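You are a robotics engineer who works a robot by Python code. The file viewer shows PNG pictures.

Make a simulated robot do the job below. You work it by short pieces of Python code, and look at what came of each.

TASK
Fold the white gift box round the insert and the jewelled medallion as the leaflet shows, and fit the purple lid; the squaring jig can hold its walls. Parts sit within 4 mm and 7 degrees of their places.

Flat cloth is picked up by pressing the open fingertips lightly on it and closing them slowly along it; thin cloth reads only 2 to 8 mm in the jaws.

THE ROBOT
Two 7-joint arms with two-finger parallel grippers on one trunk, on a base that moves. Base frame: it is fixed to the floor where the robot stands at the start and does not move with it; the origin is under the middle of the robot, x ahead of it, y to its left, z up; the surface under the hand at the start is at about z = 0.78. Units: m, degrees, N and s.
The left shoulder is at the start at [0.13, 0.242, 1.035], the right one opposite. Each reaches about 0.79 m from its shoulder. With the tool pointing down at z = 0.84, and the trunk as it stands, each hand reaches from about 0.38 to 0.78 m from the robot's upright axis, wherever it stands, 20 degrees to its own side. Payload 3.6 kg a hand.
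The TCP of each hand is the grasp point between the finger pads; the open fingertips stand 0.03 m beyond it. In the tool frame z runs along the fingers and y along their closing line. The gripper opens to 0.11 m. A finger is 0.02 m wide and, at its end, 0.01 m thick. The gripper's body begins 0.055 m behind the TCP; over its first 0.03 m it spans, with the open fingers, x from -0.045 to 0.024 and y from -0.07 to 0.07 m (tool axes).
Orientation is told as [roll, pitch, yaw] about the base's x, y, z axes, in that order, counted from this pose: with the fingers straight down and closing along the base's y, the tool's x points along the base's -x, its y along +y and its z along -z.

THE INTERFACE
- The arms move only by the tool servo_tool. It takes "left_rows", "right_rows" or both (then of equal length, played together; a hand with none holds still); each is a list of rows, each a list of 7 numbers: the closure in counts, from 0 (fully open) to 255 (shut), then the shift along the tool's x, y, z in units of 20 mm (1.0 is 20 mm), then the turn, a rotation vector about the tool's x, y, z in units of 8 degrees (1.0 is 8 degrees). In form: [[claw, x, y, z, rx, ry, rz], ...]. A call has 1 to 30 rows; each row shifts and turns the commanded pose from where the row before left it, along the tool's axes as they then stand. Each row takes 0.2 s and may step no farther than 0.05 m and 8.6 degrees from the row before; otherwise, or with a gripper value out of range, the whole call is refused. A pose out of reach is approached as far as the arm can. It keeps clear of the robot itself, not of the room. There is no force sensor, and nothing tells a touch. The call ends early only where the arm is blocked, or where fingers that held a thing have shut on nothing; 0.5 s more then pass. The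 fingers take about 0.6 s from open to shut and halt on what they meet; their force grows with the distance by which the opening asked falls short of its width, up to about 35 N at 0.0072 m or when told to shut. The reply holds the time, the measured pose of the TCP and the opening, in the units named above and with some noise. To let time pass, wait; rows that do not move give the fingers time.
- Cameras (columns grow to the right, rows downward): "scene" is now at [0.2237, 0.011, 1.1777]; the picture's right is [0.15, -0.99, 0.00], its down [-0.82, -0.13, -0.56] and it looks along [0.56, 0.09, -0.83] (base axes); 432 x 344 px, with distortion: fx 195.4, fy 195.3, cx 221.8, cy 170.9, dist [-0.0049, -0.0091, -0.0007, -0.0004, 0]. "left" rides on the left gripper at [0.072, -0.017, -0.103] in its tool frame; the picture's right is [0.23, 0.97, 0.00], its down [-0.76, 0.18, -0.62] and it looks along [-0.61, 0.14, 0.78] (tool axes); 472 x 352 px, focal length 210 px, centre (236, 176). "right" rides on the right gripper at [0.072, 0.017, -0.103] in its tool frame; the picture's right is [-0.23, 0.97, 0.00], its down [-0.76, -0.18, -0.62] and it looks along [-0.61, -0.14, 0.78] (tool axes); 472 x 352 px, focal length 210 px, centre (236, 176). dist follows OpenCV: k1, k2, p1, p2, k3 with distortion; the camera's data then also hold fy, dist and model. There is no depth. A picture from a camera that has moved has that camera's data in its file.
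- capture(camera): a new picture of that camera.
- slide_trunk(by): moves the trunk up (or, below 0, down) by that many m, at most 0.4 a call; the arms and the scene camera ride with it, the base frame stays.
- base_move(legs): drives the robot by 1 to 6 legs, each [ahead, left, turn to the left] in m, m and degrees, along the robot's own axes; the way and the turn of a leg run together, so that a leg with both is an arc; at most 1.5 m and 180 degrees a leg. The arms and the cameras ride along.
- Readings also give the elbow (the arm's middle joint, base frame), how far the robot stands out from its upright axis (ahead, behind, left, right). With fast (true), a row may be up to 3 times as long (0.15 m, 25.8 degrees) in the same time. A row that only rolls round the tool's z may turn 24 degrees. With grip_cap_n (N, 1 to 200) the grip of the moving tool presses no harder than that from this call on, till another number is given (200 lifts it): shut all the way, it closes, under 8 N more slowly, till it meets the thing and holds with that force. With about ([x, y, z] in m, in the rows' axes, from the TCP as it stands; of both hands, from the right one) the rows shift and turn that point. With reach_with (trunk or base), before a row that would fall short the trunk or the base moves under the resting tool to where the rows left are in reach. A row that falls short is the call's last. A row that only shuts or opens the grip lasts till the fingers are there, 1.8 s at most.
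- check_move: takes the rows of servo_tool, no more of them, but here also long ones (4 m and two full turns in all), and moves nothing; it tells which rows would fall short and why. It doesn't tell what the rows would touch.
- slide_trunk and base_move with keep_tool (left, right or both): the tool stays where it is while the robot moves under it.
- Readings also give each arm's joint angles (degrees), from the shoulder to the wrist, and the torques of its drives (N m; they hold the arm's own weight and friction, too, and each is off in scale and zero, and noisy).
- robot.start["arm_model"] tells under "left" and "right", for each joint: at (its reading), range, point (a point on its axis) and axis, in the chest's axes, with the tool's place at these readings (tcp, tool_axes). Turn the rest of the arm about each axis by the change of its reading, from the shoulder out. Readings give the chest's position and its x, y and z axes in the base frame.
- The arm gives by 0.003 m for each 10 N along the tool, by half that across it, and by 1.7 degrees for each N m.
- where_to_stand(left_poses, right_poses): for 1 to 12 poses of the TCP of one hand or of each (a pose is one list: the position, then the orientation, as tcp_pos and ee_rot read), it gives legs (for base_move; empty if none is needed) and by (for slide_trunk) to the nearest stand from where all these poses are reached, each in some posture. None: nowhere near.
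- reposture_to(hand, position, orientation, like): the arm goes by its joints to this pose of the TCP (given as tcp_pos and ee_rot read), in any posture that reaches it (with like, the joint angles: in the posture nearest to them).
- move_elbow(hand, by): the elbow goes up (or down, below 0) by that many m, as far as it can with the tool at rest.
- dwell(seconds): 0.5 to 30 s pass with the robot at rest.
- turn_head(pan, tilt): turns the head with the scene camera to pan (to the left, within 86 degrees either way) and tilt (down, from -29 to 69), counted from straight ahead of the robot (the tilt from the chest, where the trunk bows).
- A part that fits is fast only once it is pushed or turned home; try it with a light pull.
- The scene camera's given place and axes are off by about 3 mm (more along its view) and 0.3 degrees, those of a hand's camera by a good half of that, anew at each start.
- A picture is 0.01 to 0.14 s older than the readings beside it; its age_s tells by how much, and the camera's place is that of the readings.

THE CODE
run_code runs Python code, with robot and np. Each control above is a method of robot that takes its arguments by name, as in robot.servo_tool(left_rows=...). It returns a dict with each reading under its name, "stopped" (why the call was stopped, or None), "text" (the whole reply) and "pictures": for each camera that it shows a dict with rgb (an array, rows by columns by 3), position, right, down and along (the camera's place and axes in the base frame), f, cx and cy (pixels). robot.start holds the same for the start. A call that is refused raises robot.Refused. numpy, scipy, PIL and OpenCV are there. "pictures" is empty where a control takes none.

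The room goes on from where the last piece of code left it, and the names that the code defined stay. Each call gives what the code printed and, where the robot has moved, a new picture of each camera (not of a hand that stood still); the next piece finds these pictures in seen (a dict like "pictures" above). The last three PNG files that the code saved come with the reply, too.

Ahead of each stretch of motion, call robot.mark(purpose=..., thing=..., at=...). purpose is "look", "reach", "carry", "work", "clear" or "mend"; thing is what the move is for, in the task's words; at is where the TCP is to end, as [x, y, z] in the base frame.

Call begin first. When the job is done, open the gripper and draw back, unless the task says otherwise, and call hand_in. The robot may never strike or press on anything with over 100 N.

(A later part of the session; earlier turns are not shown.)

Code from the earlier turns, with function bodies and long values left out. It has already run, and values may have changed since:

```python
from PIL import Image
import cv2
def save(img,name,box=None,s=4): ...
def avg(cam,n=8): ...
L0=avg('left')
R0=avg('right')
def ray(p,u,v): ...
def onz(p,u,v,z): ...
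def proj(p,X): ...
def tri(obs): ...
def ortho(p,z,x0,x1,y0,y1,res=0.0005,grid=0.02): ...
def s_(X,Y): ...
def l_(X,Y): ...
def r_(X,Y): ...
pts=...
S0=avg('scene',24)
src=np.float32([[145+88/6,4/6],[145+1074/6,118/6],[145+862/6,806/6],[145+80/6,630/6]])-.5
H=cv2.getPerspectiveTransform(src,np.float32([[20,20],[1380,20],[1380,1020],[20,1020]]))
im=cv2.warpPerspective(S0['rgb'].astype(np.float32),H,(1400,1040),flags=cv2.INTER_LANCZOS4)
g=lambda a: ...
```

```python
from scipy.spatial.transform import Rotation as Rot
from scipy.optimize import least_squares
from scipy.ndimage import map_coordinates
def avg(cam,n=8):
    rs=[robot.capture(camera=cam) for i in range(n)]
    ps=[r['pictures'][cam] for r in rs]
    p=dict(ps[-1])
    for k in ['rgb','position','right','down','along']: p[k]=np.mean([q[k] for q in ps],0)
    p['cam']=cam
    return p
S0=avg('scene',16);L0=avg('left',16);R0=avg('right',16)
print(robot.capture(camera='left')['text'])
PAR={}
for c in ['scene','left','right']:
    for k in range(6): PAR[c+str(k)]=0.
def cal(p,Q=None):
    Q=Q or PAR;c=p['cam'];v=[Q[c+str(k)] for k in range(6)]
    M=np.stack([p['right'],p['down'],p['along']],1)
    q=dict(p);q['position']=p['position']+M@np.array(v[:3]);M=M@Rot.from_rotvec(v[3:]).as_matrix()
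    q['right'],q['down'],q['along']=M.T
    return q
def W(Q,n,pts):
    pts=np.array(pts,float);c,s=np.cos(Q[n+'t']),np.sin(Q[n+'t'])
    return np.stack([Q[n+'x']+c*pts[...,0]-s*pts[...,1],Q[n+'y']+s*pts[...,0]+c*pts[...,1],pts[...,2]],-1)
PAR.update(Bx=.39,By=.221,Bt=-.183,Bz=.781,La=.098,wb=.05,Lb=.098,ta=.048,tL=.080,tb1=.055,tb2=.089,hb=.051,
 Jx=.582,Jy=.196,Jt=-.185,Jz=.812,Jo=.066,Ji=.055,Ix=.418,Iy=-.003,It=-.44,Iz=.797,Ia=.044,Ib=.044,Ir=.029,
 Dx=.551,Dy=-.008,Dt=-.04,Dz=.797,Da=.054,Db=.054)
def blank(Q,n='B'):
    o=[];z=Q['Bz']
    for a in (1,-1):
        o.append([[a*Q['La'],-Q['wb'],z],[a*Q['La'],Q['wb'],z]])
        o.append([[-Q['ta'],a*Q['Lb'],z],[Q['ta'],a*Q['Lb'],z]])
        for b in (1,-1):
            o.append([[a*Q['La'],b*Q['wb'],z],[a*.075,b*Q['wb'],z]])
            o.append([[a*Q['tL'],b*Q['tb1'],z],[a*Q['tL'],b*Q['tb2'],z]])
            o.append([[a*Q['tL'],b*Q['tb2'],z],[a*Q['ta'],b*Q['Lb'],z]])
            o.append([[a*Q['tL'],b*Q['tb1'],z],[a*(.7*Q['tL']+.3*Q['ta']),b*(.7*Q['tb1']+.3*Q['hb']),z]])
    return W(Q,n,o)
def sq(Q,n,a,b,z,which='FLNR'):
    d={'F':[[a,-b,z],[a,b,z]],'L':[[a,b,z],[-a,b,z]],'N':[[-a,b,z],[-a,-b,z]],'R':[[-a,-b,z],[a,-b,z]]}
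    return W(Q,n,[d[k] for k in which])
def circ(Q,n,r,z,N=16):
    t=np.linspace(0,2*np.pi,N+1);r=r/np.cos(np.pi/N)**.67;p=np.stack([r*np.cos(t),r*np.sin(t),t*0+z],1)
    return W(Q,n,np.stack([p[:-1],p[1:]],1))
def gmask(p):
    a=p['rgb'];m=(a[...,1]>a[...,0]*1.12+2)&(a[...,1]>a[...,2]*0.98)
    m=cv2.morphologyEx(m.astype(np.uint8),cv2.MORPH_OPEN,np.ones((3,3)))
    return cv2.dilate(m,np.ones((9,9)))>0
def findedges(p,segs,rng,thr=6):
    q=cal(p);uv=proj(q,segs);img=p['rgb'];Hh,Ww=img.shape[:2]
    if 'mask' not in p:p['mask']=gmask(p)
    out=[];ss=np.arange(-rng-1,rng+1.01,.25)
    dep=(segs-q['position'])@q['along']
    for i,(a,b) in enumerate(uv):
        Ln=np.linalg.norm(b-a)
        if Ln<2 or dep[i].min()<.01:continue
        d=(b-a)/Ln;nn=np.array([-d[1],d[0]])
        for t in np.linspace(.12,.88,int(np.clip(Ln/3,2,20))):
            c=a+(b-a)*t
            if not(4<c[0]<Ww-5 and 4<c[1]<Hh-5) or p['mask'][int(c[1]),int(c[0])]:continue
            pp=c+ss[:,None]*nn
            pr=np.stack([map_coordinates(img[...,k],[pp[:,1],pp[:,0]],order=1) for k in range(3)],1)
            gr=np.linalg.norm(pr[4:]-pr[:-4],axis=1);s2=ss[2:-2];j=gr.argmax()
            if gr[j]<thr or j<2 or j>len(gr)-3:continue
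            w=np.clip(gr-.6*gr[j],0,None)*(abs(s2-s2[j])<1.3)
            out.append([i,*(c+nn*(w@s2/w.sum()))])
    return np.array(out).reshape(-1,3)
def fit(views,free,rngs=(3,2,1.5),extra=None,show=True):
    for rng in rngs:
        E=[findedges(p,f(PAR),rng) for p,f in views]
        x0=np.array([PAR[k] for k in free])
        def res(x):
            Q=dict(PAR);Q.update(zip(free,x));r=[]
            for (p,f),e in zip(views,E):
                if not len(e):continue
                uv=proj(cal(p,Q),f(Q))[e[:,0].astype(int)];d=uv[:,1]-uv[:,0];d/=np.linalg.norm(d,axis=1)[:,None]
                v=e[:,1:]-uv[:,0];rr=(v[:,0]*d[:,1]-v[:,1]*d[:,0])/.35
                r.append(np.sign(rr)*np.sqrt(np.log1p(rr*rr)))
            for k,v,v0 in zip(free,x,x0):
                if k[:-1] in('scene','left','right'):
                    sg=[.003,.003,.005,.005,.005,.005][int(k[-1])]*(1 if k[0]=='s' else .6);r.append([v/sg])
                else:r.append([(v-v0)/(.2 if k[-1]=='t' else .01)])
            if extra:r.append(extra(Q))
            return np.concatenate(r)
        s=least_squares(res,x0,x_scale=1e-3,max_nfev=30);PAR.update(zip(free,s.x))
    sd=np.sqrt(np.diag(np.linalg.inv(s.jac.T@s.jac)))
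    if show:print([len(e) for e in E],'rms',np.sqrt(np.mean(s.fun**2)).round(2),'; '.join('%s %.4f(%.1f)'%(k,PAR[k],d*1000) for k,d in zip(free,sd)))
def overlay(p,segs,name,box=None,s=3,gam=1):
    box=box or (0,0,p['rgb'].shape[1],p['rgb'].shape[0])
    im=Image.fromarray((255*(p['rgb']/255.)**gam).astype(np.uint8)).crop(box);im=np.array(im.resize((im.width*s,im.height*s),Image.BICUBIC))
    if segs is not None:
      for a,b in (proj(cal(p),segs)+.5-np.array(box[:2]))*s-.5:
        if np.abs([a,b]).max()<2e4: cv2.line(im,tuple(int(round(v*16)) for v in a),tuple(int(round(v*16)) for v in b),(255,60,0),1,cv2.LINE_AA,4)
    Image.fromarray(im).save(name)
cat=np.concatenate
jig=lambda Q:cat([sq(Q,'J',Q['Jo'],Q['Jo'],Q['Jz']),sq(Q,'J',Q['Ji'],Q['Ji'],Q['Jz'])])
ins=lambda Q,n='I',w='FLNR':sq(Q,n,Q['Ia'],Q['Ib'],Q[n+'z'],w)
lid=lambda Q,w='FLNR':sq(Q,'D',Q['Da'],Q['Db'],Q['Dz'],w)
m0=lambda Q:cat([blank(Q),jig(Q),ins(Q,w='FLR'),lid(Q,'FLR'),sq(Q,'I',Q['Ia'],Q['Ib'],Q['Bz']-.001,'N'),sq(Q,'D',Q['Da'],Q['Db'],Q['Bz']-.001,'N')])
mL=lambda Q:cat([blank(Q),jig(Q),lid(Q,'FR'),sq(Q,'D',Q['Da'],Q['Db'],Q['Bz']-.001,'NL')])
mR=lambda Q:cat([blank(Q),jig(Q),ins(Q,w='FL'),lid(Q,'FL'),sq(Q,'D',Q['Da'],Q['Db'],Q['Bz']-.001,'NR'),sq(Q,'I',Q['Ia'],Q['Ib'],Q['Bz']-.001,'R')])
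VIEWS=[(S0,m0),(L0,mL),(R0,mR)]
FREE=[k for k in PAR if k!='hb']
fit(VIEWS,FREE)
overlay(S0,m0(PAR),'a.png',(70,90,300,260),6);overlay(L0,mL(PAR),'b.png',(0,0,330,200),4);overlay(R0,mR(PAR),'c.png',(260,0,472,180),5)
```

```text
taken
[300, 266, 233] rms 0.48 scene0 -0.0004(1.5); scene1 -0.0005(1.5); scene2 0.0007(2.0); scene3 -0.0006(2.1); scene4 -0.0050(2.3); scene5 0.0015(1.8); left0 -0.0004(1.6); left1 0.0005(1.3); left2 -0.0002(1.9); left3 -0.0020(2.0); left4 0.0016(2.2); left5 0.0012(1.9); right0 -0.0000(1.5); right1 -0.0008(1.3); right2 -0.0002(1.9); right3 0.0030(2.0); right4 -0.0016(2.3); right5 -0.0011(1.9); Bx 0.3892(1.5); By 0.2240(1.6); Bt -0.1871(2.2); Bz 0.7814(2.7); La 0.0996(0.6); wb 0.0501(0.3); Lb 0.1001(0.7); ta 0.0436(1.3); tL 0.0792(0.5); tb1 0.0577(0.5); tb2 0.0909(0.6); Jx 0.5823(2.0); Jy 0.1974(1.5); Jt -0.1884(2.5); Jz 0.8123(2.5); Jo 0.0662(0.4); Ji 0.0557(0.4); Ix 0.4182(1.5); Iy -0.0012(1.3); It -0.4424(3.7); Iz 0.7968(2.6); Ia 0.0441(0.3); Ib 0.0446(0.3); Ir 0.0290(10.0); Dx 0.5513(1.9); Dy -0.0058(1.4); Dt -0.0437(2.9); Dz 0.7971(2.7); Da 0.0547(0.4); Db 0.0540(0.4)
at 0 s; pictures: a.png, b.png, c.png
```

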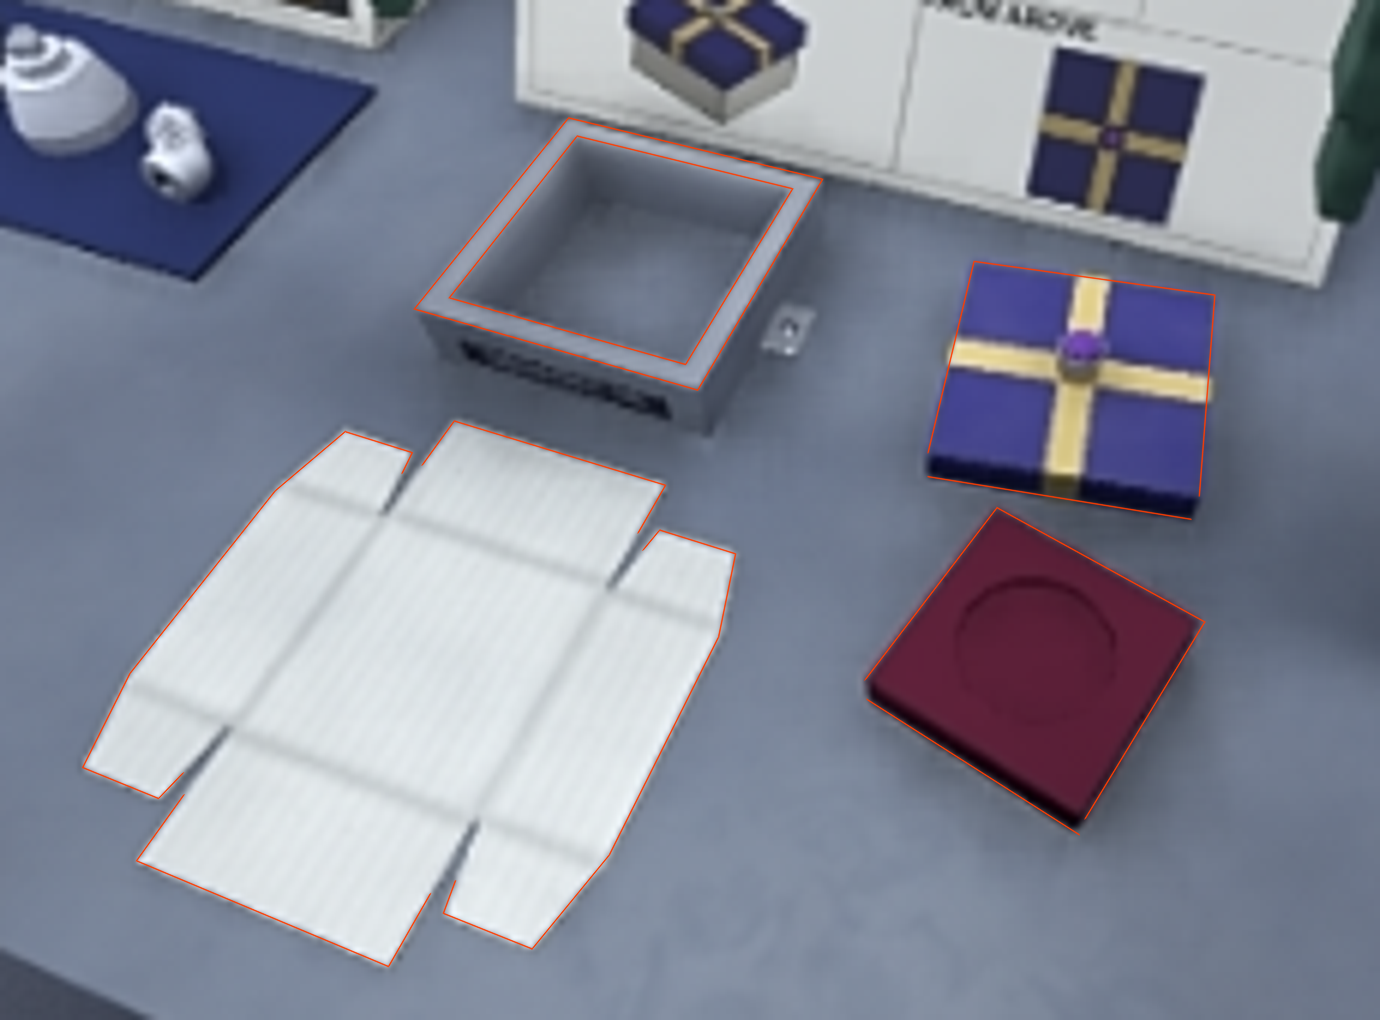

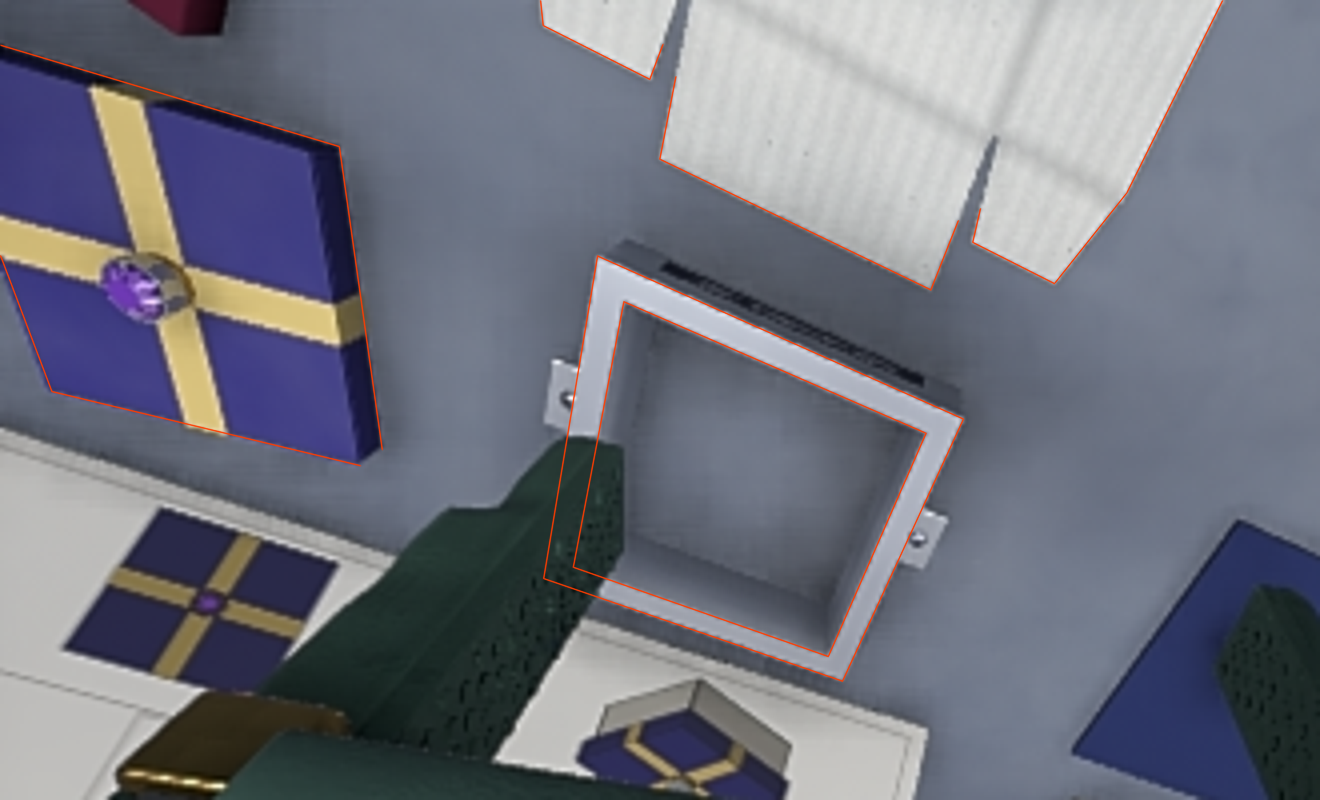

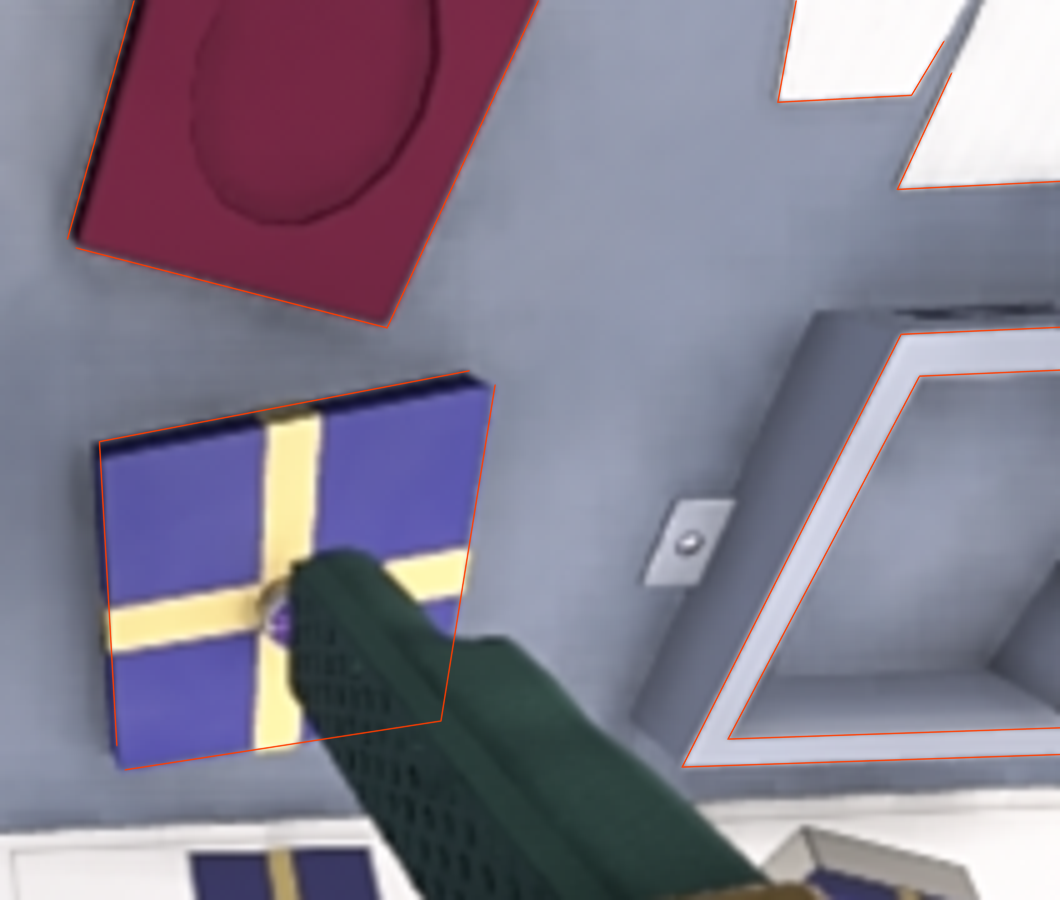

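```python
def stretch(im,lo,hi): return np.clip((im.astype(float)-lo)/(hi-lo)*255,0,255)
ims=[ortho(cal(p),0.7805,0.49,0.68,0.11,0.29,0.0004,0) for p in (S0,L0,R0)]
for im in ims:
    for a,b in sq(PAR,'J',.051,.051,0):
        pt=lambda a:(int((0.29-a[1])/.0004),int((0.68-a[0])/.0004))
        cv2.circle(im,pt(a),2,(255,0,0),-1)
save(np.hstack([stretch(ims[0],40,150),stretch(ims[1],50,160),stretch(ims[2],70,180)]),'a.png',s=1)

R_DOWN=np.diag([-1.,1,-1])
def rpy2R(r): return Rot.from_euler('xyz',r,degrees=True).as_matrix()@R_DOWN
def R2rpy(R): return Rot.from_matrix(R@R_DOWN.T).as_euler('xyz',degrees=True)
def Rz(d): return Rot.from_euler('z',d,degrees=True).as_matrix()
def Rax(v,d): return Rot.from_rotvec(np.array(v,float)/np.linalg.norm(v)*np.radians(d)).as_matrix()
ST=dict(robot.start)
CMD={h:[np.array(ST[h+'_tcp_pos']),rpy2R(ST[h+'_ee_rot']),0] for h in('left','right')}
def w2c(w): return float(np.clip(255*(1-w/0.11),0,255))
def torows(h,poses):
    p,R,_=CMD[h];rows=[]
    for q,Q,c in poses:
        rows.append([float(c),*(R.T@(np.array(q)-p)/.02).tolist(),*(np.degrees(Rot.from_matrix(R.T@Q).as_rotvec())/8).tolist()]);p,R=np.array(q),Q
    return rows
def path(h,wps,start=None):
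    # wps: (pos,R,claw[,n rows]); None keeps the value
    p,R,c=start or CMD[h];out=[]
    for w in wps:
        q=p if w[0] is None else np.array(w[0],float);Q=R if w[1] is None else w[1];c=c if w[2] is None else w[2]
        rv=Rot.from_matrix(R.T@Q).as_rotvec()
        n=max(1,int(np.ceil(max(np.linalg.norm(q-p)/.04,np.degrees(np.linalg.norm(rv))/8))),w[3] if len(w)>3 else 1)
        for i in range(1,n+1): out.append([p+(q-p)*i/n,R@Rot.from_rotvec(rv*i/n).as_matrix(),c])
        p,R=q,Q
    return out
def mkargs(left,right):
    d={h:list(v) for h,v in(('left',left),('right',right)) if v}
    n=max(len(v) for v in d.values())
    for v in d.values(): v+= [v[-1]]*(n-len(v))
    return d,{h+'_rows':torows(h,v) for h,v in d.items()}
def chk(left=None,right=None):
    d,a=mkargs(left,right);print(robot.check_move(**a)['text'])
def rep(r,hs=('left','right')):
    for h in hs:
        if h+'_tcp_pos' in r: print(h,np.array(r[h+'_tcp_pos']),r[h+'_ee_rot'],'w',r[h+'_width'],'err mm',np.round((np.array(r[h+'_tcp_pos'])-CMD[h][0])*1000,1),'\n   q',r.get(h+'_joint angles'),'tq',r.get(h+'_joint torques'))
def go(left=None,right=None,quiet=False,**kw):
    d,a=mkargs(left,right);r=robot.servo_tool(**a,**kw);ST.update(r)
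    for h,v in d.items():CMD[h]=[np.array(v[-1][0]),v[-1][1],v[-1][2]]
    if r['stopped']:print('STOPPED',r['text'])
    if not quiet:rep(r,d.keys())
    return r
print(onz(cal(S0),*s_(1285,137)[1:],0.788),onz(cal(S0),*s_(1235,137)[1:],0.788),onz(cal(S0),*s_(1335,145)[1:],0.788))
chk(left=[[[.418,0,.814],rpy2R([0,0,-25]),0]],right=[[[.72,-.23,.86],rpy2R([0,0,-10]),0]])
chk(right=[[[.418,0,.814],rpy2R([0,0,-25]),0],[[.389,.224,.814],rpy2R([0,0,-11]),0]],left=[[[.45,.45,1.0],rpy2R([0,0,0]),0]])
for yaw in(-30,0,30,60): chk(right=[[[.725,-.225,.812],rpy2R([0,0,yaw]),0]])
```

```text
[ 0.7266 -0.2235  0.788 ] [ 0.722  -0.1939  0.788 ] [ 0.7238 -0.2518  0.788 ]
right hand would fall short: row 1 (row 1: joint 7 at its end (1 is at the shoulder); short by 0.038 m and 1.0 degrees; another posture of the arm reaches the last pose; with reach_with the robot looks for a place from which the rows are in reach)
right hand would fall short: row 2 (row 2: joint 2 at its end (1 is at the shoulder); short by 0.026 m and 2.0 degrees; no clear posture reaches the last pose from here; it does with the base 0.071 m ahead and 0.071 to the left; it does with the tool turned by [12.0, 8.0, 0.0] degrees about the base axes; with reach_with the robot looks for a place from which the rows are in reach)
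every row is in reach
right hand would fall short: row 1 (row 1: joint 7 at its end (1 is at the shoulder); short by 0.075 m and 0.0 degrees; another posture of the arm reaches the last pose; with reach_with the robot looks for a place from which the rows are in reach)
right hand would fall short: row 1 (row 1: joint 7 at its end (1 is at the shoulder); short by 0.175 m and 15.0 degrees; another posture of the arm reaches the last pose; with reach_with the robot looks for a place from which the rows are in reach)
right hand would fall short: row 1 (row 1: joint 7 at its end (1 is at the shoulder); short by 0.224 m and 39.0 degrees; another posture of the arm reaches the last pose; with reach_with the robot looks for a place from which the rows are in reach)
at 0 s; pictures: scene, a.png
```

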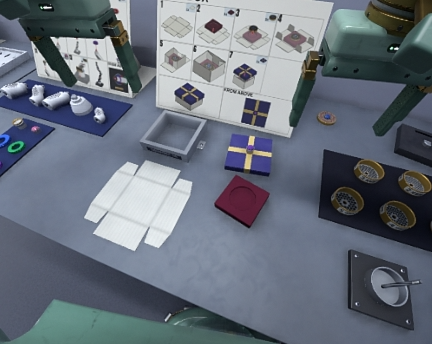

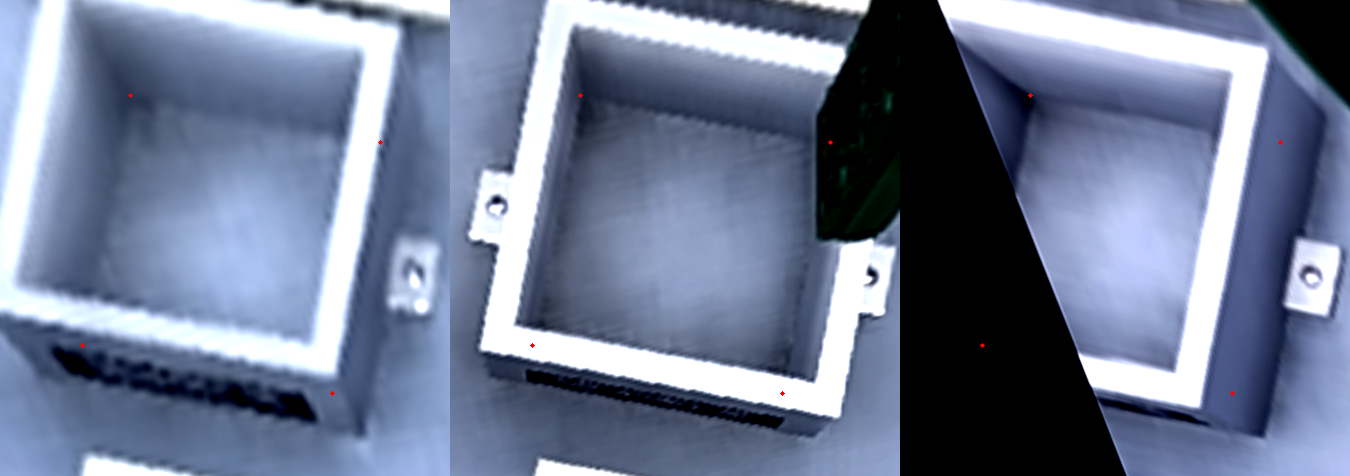

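```python
TY=np.degrees(PAR['Jt']);A=Rz(TY)[:,0];Bv=Rz(TY)[:,1];Z=np.array([0,0,1.])
def tb(p): return Rz(TY).T@np.array(p)
S=cal(S0)
br=onz(S,290,137.5,.78);bl=onz(S,155.7,106.5,.78);o,d=ray(S,333.2,1.8);tr=o+d*((br-o)@Bv)/(d@Bv)
print('leaflet br,bl,tr (table axes)',tb(br),tb(bl),tb(tr))
print('wall',tb(onz(S,320,99.5,.78)),tb(onz(S,370,108.5,.78)),'med',tb([.7266,-.2235,.788]))
print('edge',tb(onz(S,75,250,.78)),'blank',tb([PAR['Bx'],PAR['By'],0]),'jig',tb([PAR['Jx'],PAR['Jy'],0]),'lid',tb([PAR['Dx'],PAR['Dy'],0]))
print('black box',tb(onz(S,394,152,.78)),'blue mat',tb(onz(S,102,136,.78)),tb(onz(S,54,128,.78)))
AM=robot.start['arm_model']
def chest(): return np.array(ST['chest position']),np.array(ST['chest axes']).T
def fk(h,q,ch=None):
    m=AM[h];cp,cR=ch or chest();R=cR.copy();t=cp.copy();P=[];Ax=[]
    for i in range(7):
        pt=np.array(m['point'][i]);ax=np.array(m['axis'][i]);P.append(R@pt+t);Ax.append(R@ax)
        Ri=Rot.from_rotvec(ax*np.radians(q[i]-m['at'][i])).as_matrix();t=t+R@(pt-Ri@pt);R=R@Ri
    return R@np.array(m['tcp'])+t,R@np.array(m['tool_axes']).T,np.array(P),np.array(Ax)
def jac(h,q,ch=None):
    p,R,P,Ax=fk(h,q,ch);return np.vstack([np.cross(Ax,p-P).T,Ax.T]),p,R,P
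def ik(h,pt,Rt,q0=None,ch=None,it=60):
    q=np.array(ST[h+'_joint angles'] if q0 is None else q0,float);rg=np.array(AM[h]['range'])
    for i in range(it):
        J,p,R,P=jac(h,q,ch);e=np.r_[pt-p,Rot.from_matrix(Rt@R.T).as_rotvec()]
        Jp=J.T@np.linalg.inv(J@J.T+1e-4*np.eye(6));u=(q-rg.mean(1))/(np.diff(rg)[:,0]/2)
        dq=Jp@e+(np.eye(7)-Jp@J)@(-.15*u**7)*(i<it-8);dq*=min(1,.15/np.abs(dq).max())
        q=np.clip(q+np.degrees(dq),rg[:,0],rg[:,1])
    return q.round(0),round(np.linalg.norm(e[:3])*1000+np.degrees(np.linalg.norm(e[3:])),1),P[3]
for h in('left','right'):print(fk(h,ST[h+'_joint angles'])[0],fk(h,ST[h+'_joint angles'])[2])
for yaw in(-10,-20,-30,-45,-100):print(yaw,ik('right',np.array([.7266,-.2235,.812]),rpy2R([0,0,yaw])))
for yaw in(-10,20,45,80):print(yaw,ik('right',np.array([.389,.224,.825]),rpy2R([0,0,yaw])))
for yaw in(-25,-115):print(yaw,ik('left',np.array([.418,0,.813]),rpy2R([0,0,yaw])),ik('left',np.array([.389,.224,.813]),rpy2R([0,0,yaw+15])))
save(g(S0['rgb']),'a.png',s=3)
```

```text
leaflet br,bl,tr (table axes) [0.6431 0.0055 0.78  ] [0.6377 0.4295 0.78  ] [0.8319 0.0055 1.0328]
wall [ 0.8486 -0.0618  0.78  ] [ 0.855  -0.2151  0.78  ] med [ 0.7556 -0.0835  0.788 ]
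edge [0.202  0.3533 0.78  ] blank [0.3404 0.2929 0.    ] jig [0.535 0.303 0.   ] lid [0.5427 0.0976 0.    ]
black box [ 0.6827 -0.2636  0.78  ] blue mat [0.473  0.5061 0.78  ] [0.4526 0.6641 0.78  ]
[0.4954 0.2606 1.0178] [[0.1302 0.1736 1.0355]
 [0.1302 0.2416 1.0355]
 [0.1802 0.3168 1.0603]
 [0.3181 0.4747 1.128 ]
 [0.3892 0.4179 1.1605]
 [0.4954 0.2604 1.2078]
 [0.4954 0.2603 1.1528]]
[ 0.4608 -0.1158  1.0124] [[ 0.1302 -0.1737  1.0355]
 [ 0.1302 -0.2418  1.0355]
 [ 0.1956 -0.2929  1.0788]
 [ 0.3635 -0.388   1.1851]
 [ 0.4113 -0.3054  1.2004]
 [ 0.4609 -0.1159  1.2024]
 [ 0.4609 -0.1159  1.1473]]
-10 (array([ 110.,   10., -114.,   27.,  -98.,   98., -172.]), np.float64(13.4), array([ 0.4422, -0.27  ,  1.0341]))
-20 (array([ 109.,   10., -110.,   26., -102.,   99., -172.]), np.float64(3.6), array([ 0.4422, -0.2699,  1.0317]))
-30 (array([ 108.,   10., -108.,   26., -105.,  100., -166.]), np.float64(0.0), array([ 0.4422, -0.2701,  1.0297]))
-45 (array([ 108.,   10., -106.,   26., -107.,  100., -151.]), np.float64(0.0), array([ 0.4421, -0.2704,  1.0285]))
-100 (array([ 107.,   10., -103.,   26., -110.,  101.,  -96.]), np.float64(0.0), array([ 0.4421, -0.2706,  1.0267]))
-10 (array([ 110.,  -23.,  -96.,   68., -117.,  101., -105.]), np.float64(58.5), array([ 0.4059, -0.0933,  1.0441]))
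20 (array([ 111.,  -23.,  -97.,   68., -115.,  100., -135.]), np.float64(59.2), array([ 0.4058, -0.0933,  1.0485]))
45 (array([ 113.,  -23.,  -99.,   68., -111.,   97., -159.]), np.float64(61.0), array([ 0.4053, -0.0934,  1.0576]))
80 (array([ 121.,  -23., -106.,   68.,  -97.,   88., -172.]), np.float64(90.2), array([ 0.4014, -0.0941,  1.0884]))
-25 (array([ 108.,   14.,  -96.,  114.,  119., -101.,  107.]), np.float64(0.0), array([0.4402, 0.287 , 1.0334])) (array([ 104.,   61.,  -94.,  140.,  117., -105.,  102.]), np.float64(0.0), array([0.3061, 0.5006, 1.0225]))
-115 (array([ 102.,   14.,  -90.,  114.,  120., -110.,   20.]), np.float64(0.0), array([0.4383, 0.2888, 1.003 ])) (array([  95.,   61.,  -83.,  140.,  119., -112.,   15.]), np.float64(0.0), array([0.3029, 0.5004, 0.9981]))
at 0 s; pictures: a.png
```

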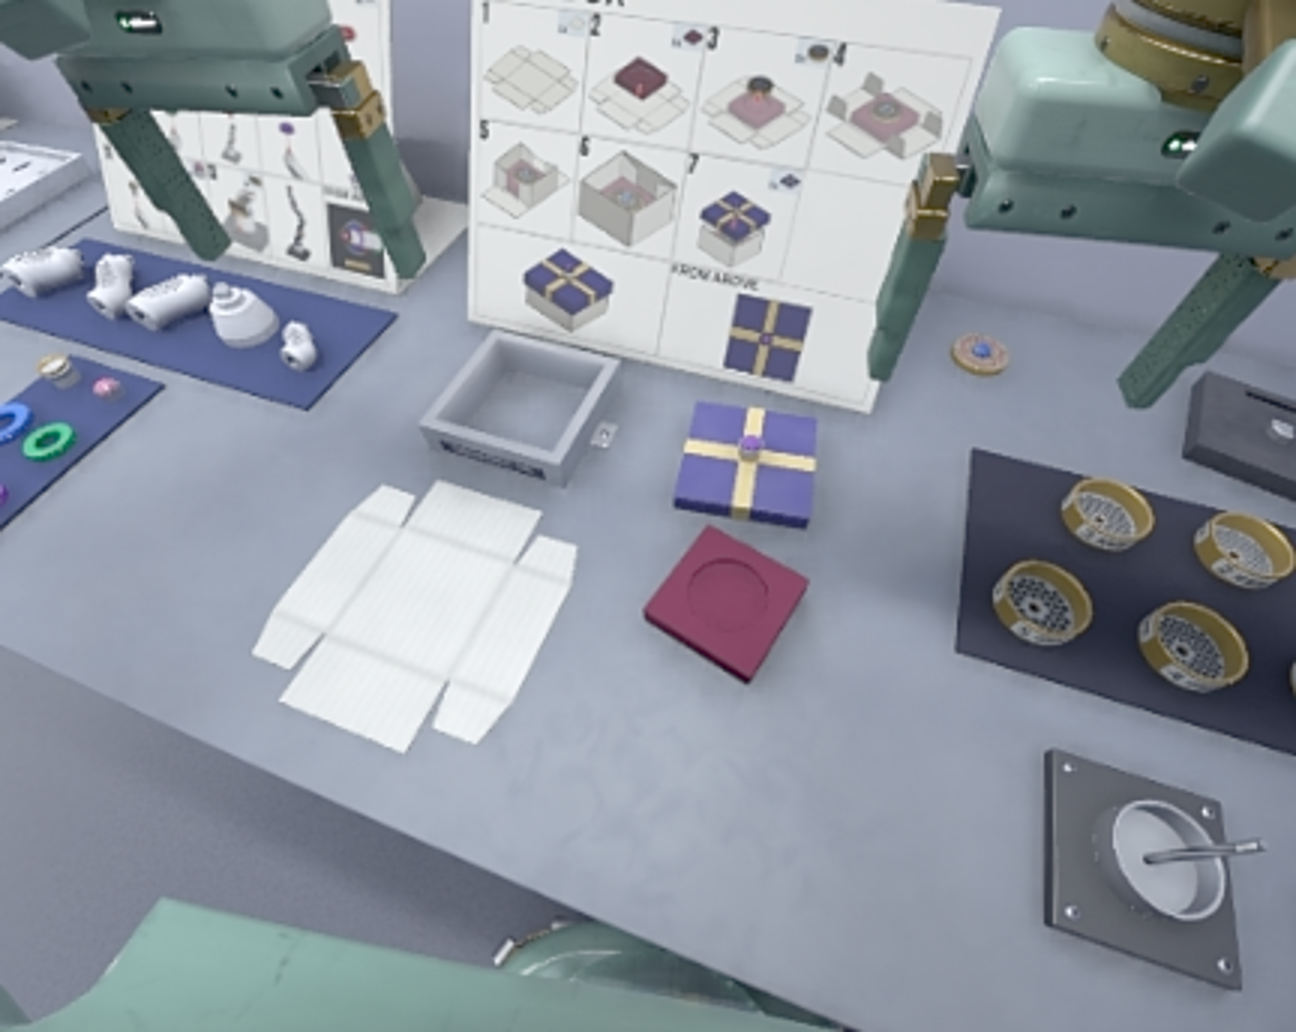

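```python
Iyaw=np.degrees(PAR['It'])
robot.mark(purpose='reach',thing='insert',at=[PAR['Ix'],PAR['Iy'],.814])
r=go(left=path('left',[([PAR['Ix'],PAR['Iy'],.865],rpy2R([0,0,Iyaw]),0,10)]),right=path('right',[([.705,-.228,.875],rpy2R([0,0,-32]),w2c(.078),10)]))
print(r['chest position'],r['chest axes'])
S1=avg('scene');L1=avg('left');R1=avg('right')
overlay(L1,cat([m0(PAR),circ(PAR,'I',.029,PAR['Iz'])]),'a.png');overlay(R1,m0(PAR),'b.png')
```

```text
left [ 0.4162 -0.0007  0.8658] [0.2, -0.1, -25.4] w 0.11 err mm [-2.   0.5  0.8] 
   q [111.9, 13.6, -89.9, 114.2, 128.7, -108.8, 110.2] tq [13.47, 1.11, 7.34, -0.77, -0.13, -0.02, 0.05]
right [ 0.7084 -0.2287  0.8761] [0.2, 0.1, -31.9] w 0.078 err mm [ 3.4 -0.7  1.1] 
   q [118.6, 18.5, -111.3, 43.8, -102.0, 102.9, -157.6] tq [25.64, -0.08, 3.7, -2.49, 0.01, -0.02, -0.03]
[0.112, -0.0002, 1.0409] [[0.9514, 0.0, -0.308], [0.0, 1.0, 0.0001], [0.308, -0.0001, 0.9514]]
at 3 s; pictures: scene, right, left, a.png, b.png
```

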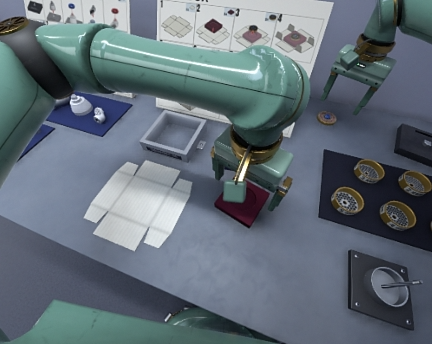

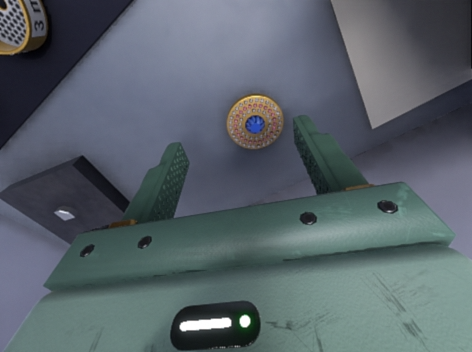

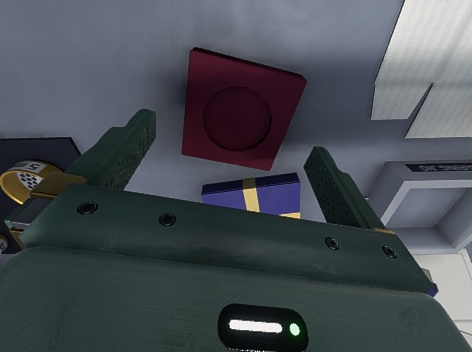

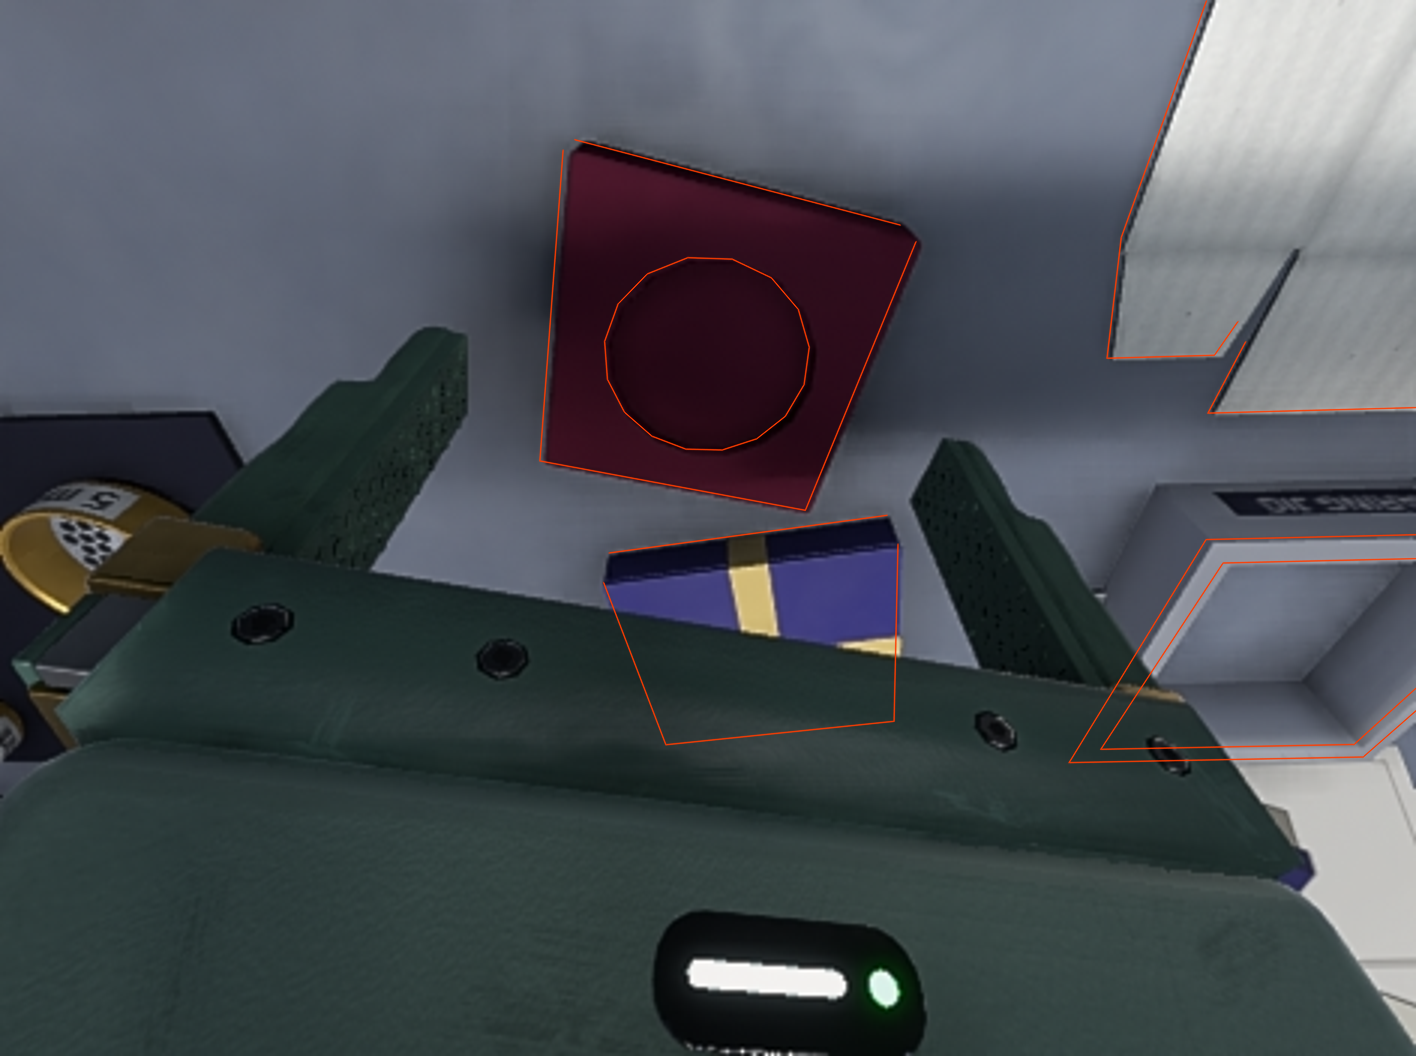

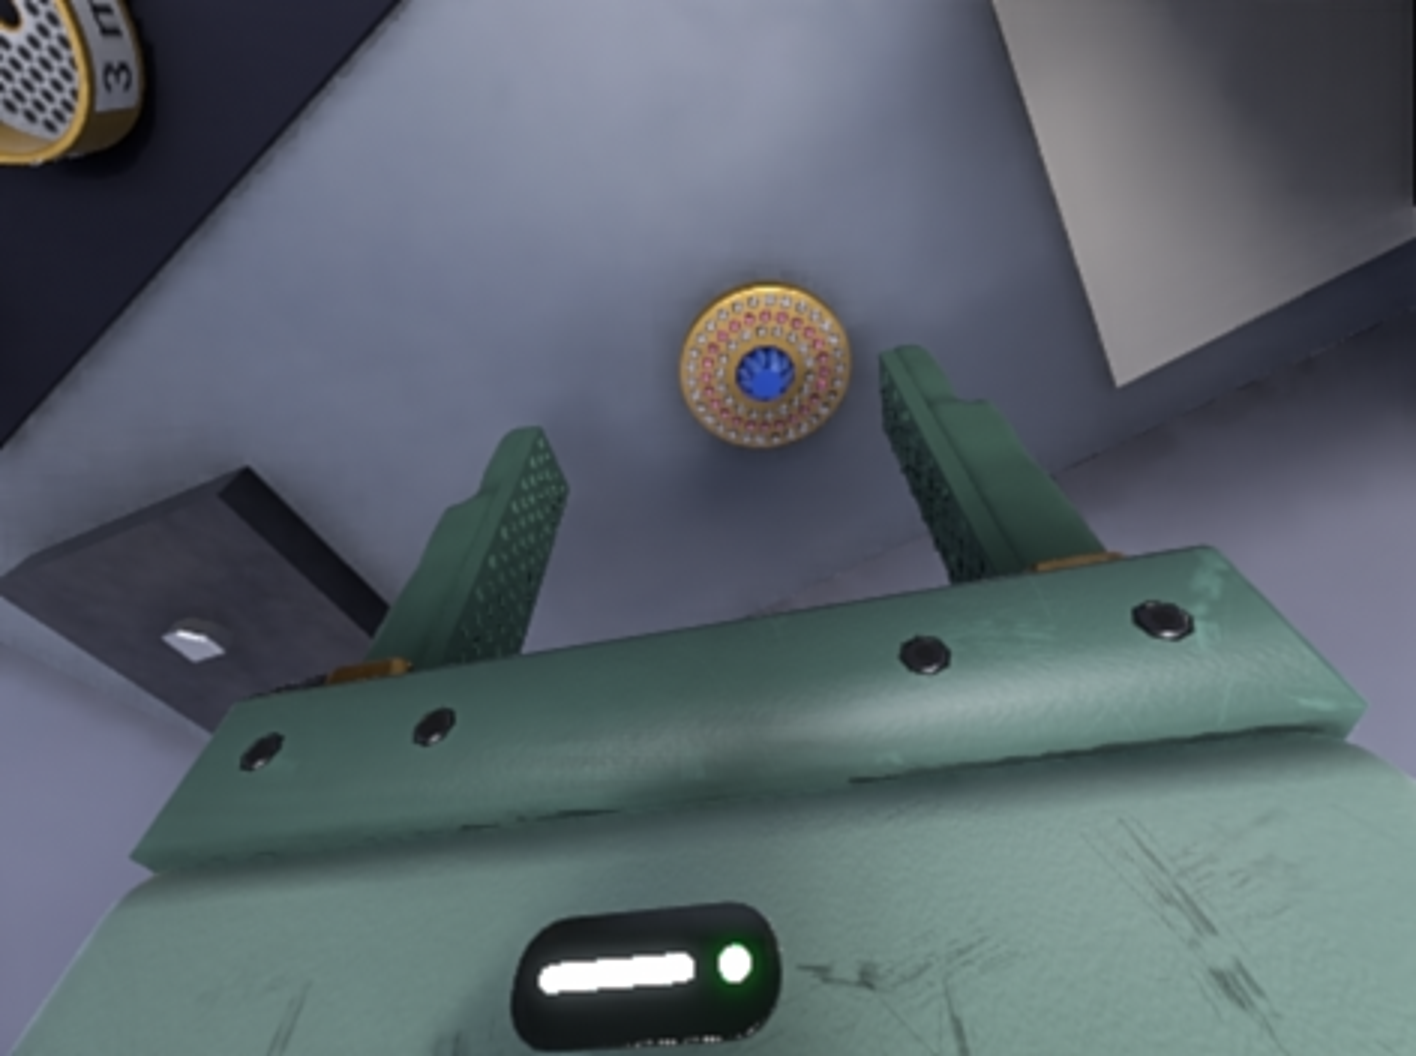

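```python
c=robot.capture(camera='left');print({k:v for k,v in c.items() if k!='pictures'})
print(r['pictures'].keys())
def camM(p): return np.stack([p['right'],p['down'],p['along']],1)
MNT={}
for h,p0,p1 in(('left',L0,L1),('right',R0,R1)):
    R=rpy2R(robot.start[h+'_ee_rot']);t=R.T@(p0['position']-robot.start[h+'_tcp_pos']);MNT[h]=(t,R.T@camM(p0));print(h,t,MNT[h][1].T)
    R=rpy2R(r[h+'_ee_rot']);print(R.T@(p1['position']-r[h+'_tcp_pos']),(R.T@camM(p1)).T)
    print([robot.capture(camera=h)['pictures'][h]['position'] for i in range(4)])
PAR.update(Mx=.7266,My=-.2235,Mt=0,Mz=.786,Mr=.027,Tz=.780)
med=lambda Q:circ(Q,'M',Q['Mr'],Q['Mz'],24)
m0=lambda Q:cat([blank(Q),jig(Q),ins(Q,w='FLR'),lid(Q,'FLR'),sq(Q,'I',Q['Ia'],Q['Ib'],Q['Tz'],'N'),sq(Q,'D',Q['Da'],Q['Db'],Q['Tz'],'N')])
mL=lambda Q:cat([blank(Q),jig(Q),lid(Q,'FR'),sq(Q,'D',Q['Da'],Q['Db'],Q['Tz'],'NL')])
mR=lambda Q:cat([blank(Q),jig(Q),ins(Q,w='FL'),lid(Q,'FL'),sq(Q,'D',Q['Da'],Q['Db'],Q['Tz'],'NR'),sq(Q,'I',Q['Ia'],Q['Ib'],Q['Tz'],'R')])
PAR['Mx'],PAR['My']=onz(cal(R1),766/3-.5,366/3-.5,.786)[:2]
VIEWS=[(S0,lambda Q:cat([m0(Q),med(Q)])),(L0,mL),(R0,mR),(L1,m0),(R1,med)]
FREE=[k for k in PAR if k not in('hb','Mt','Ir')]
fit(VIEWS,FREE)
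overlay(L1,None,'a.png',(350,20,472,160),8);overlay(R1,med(PAR),'b.png',(150,80,350,220),6);overlay(L1,None,'c.png',(100,30,360,210),5,.5)
```

```text
{'stopped': None, 'text': 'taken', 'taken': ''}
dict_keys([])
left [ 0.0724 -0.0179 -0.1022] [[ 0.2306  0.9731  0.0006]
 [-0.7599  0.1805 -0.6244]
 [-0.6077  0.1436  0.7811]]
[ 0.0726 -0.0166 -0.1012] [[ 0.2275  0.9738 -0.0009]
 [-0.7601  0.1769 -0.6252]
 [-0.6086  0.1429  0.7805]]
[array([0.3432, 0.0152, 0.9668]), array([0.3432, 0.0152, 0.9668]), array([0.3432, 0.0152, 0.9668]), array([0.3432, 0.0152, 0.9668])]
right [ 0.0707  0.0157 -0.1053] [[-0.2278  0.9737  0.0002]
 [-0.7601 -0.1778 -0.625 ]
 [-0.6084 -0.1425  0.7807]]
[ 0.0725  0.0163 -0.1051] [[-0.2266  0.974   0.0018]
 [-0.7619 -0.1763 -0.6232]
 [-0.6067 -0.1426  0.782 ]]
[array([ 0.6554, -0.177 ,  0.9814]), array([ 0.6554, -0.177 ,  0.9814]), array([ 0.6554, -0.177 ,  0.9814]), array([ 0.6554, -0.177 ,  0.9814])]
[322, 266, 234, 228, 48] rms 0.53 scene0 -0.0023(1.0); scene1 -0.0004(1.1); scene2 0.0014(1.4); scene3 0.0018(1.6); scene4 -0.0011(1.7); scene5 0.0016(1.2); left0 -0.0009(0.8); left1 0.0010(1.0); left2 0.0008(1.5); left3 -0.0011(1.3); left4 -0.0002(1.3); left5 0.0010(1.0); right0 0.0011(1.1); right1 -0.0004(1.2); right2 0.0003(1.5); right3 0.0026(1.7); right4 -0.0019(2.0); right5 -0.0014(1.3); Bx 0.3901(1.0); By 0.2233(0.8); Bt -0.1883(1.5); Bz 0.7828(1.7); La 0.0992(0.2); wb 0.0498(0.1); Lb 0.0995(0.2); ta 0.0438(0.8); tL 0.0789(0.2); tb1 0.0573(0.2); tb2 0.0904(0.2); Jx 0.5822(1.3); Jy 0.1967(1.0); Jt -0.1886(1.9); Jz 0.8137(1.7); Jo 0.0658(0.1); Ji 0.0554(0.1); Ix 0.4187(1.0); Iy -0.0007(1.0); It -0.4437(2.1); Iz 0.7988(1.7); Ia 0.0441(0.1); Ib 0.0442(0.1); Dx 0.5510(1.2); Dy -0.0057(1.1); Dt -0.0425(2.4); Dz 0.8001(1.7); Da 0.0538(0.2); Db 0.0533(0.2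); Mx 0.7312(1.0); My -0.2255(1.2); Mz 0.7860(1.8); Mr 0.0277(0.2); Tz 0.7808(1.7)
at 3 s; pictures: a.png, b.png, c.png
```

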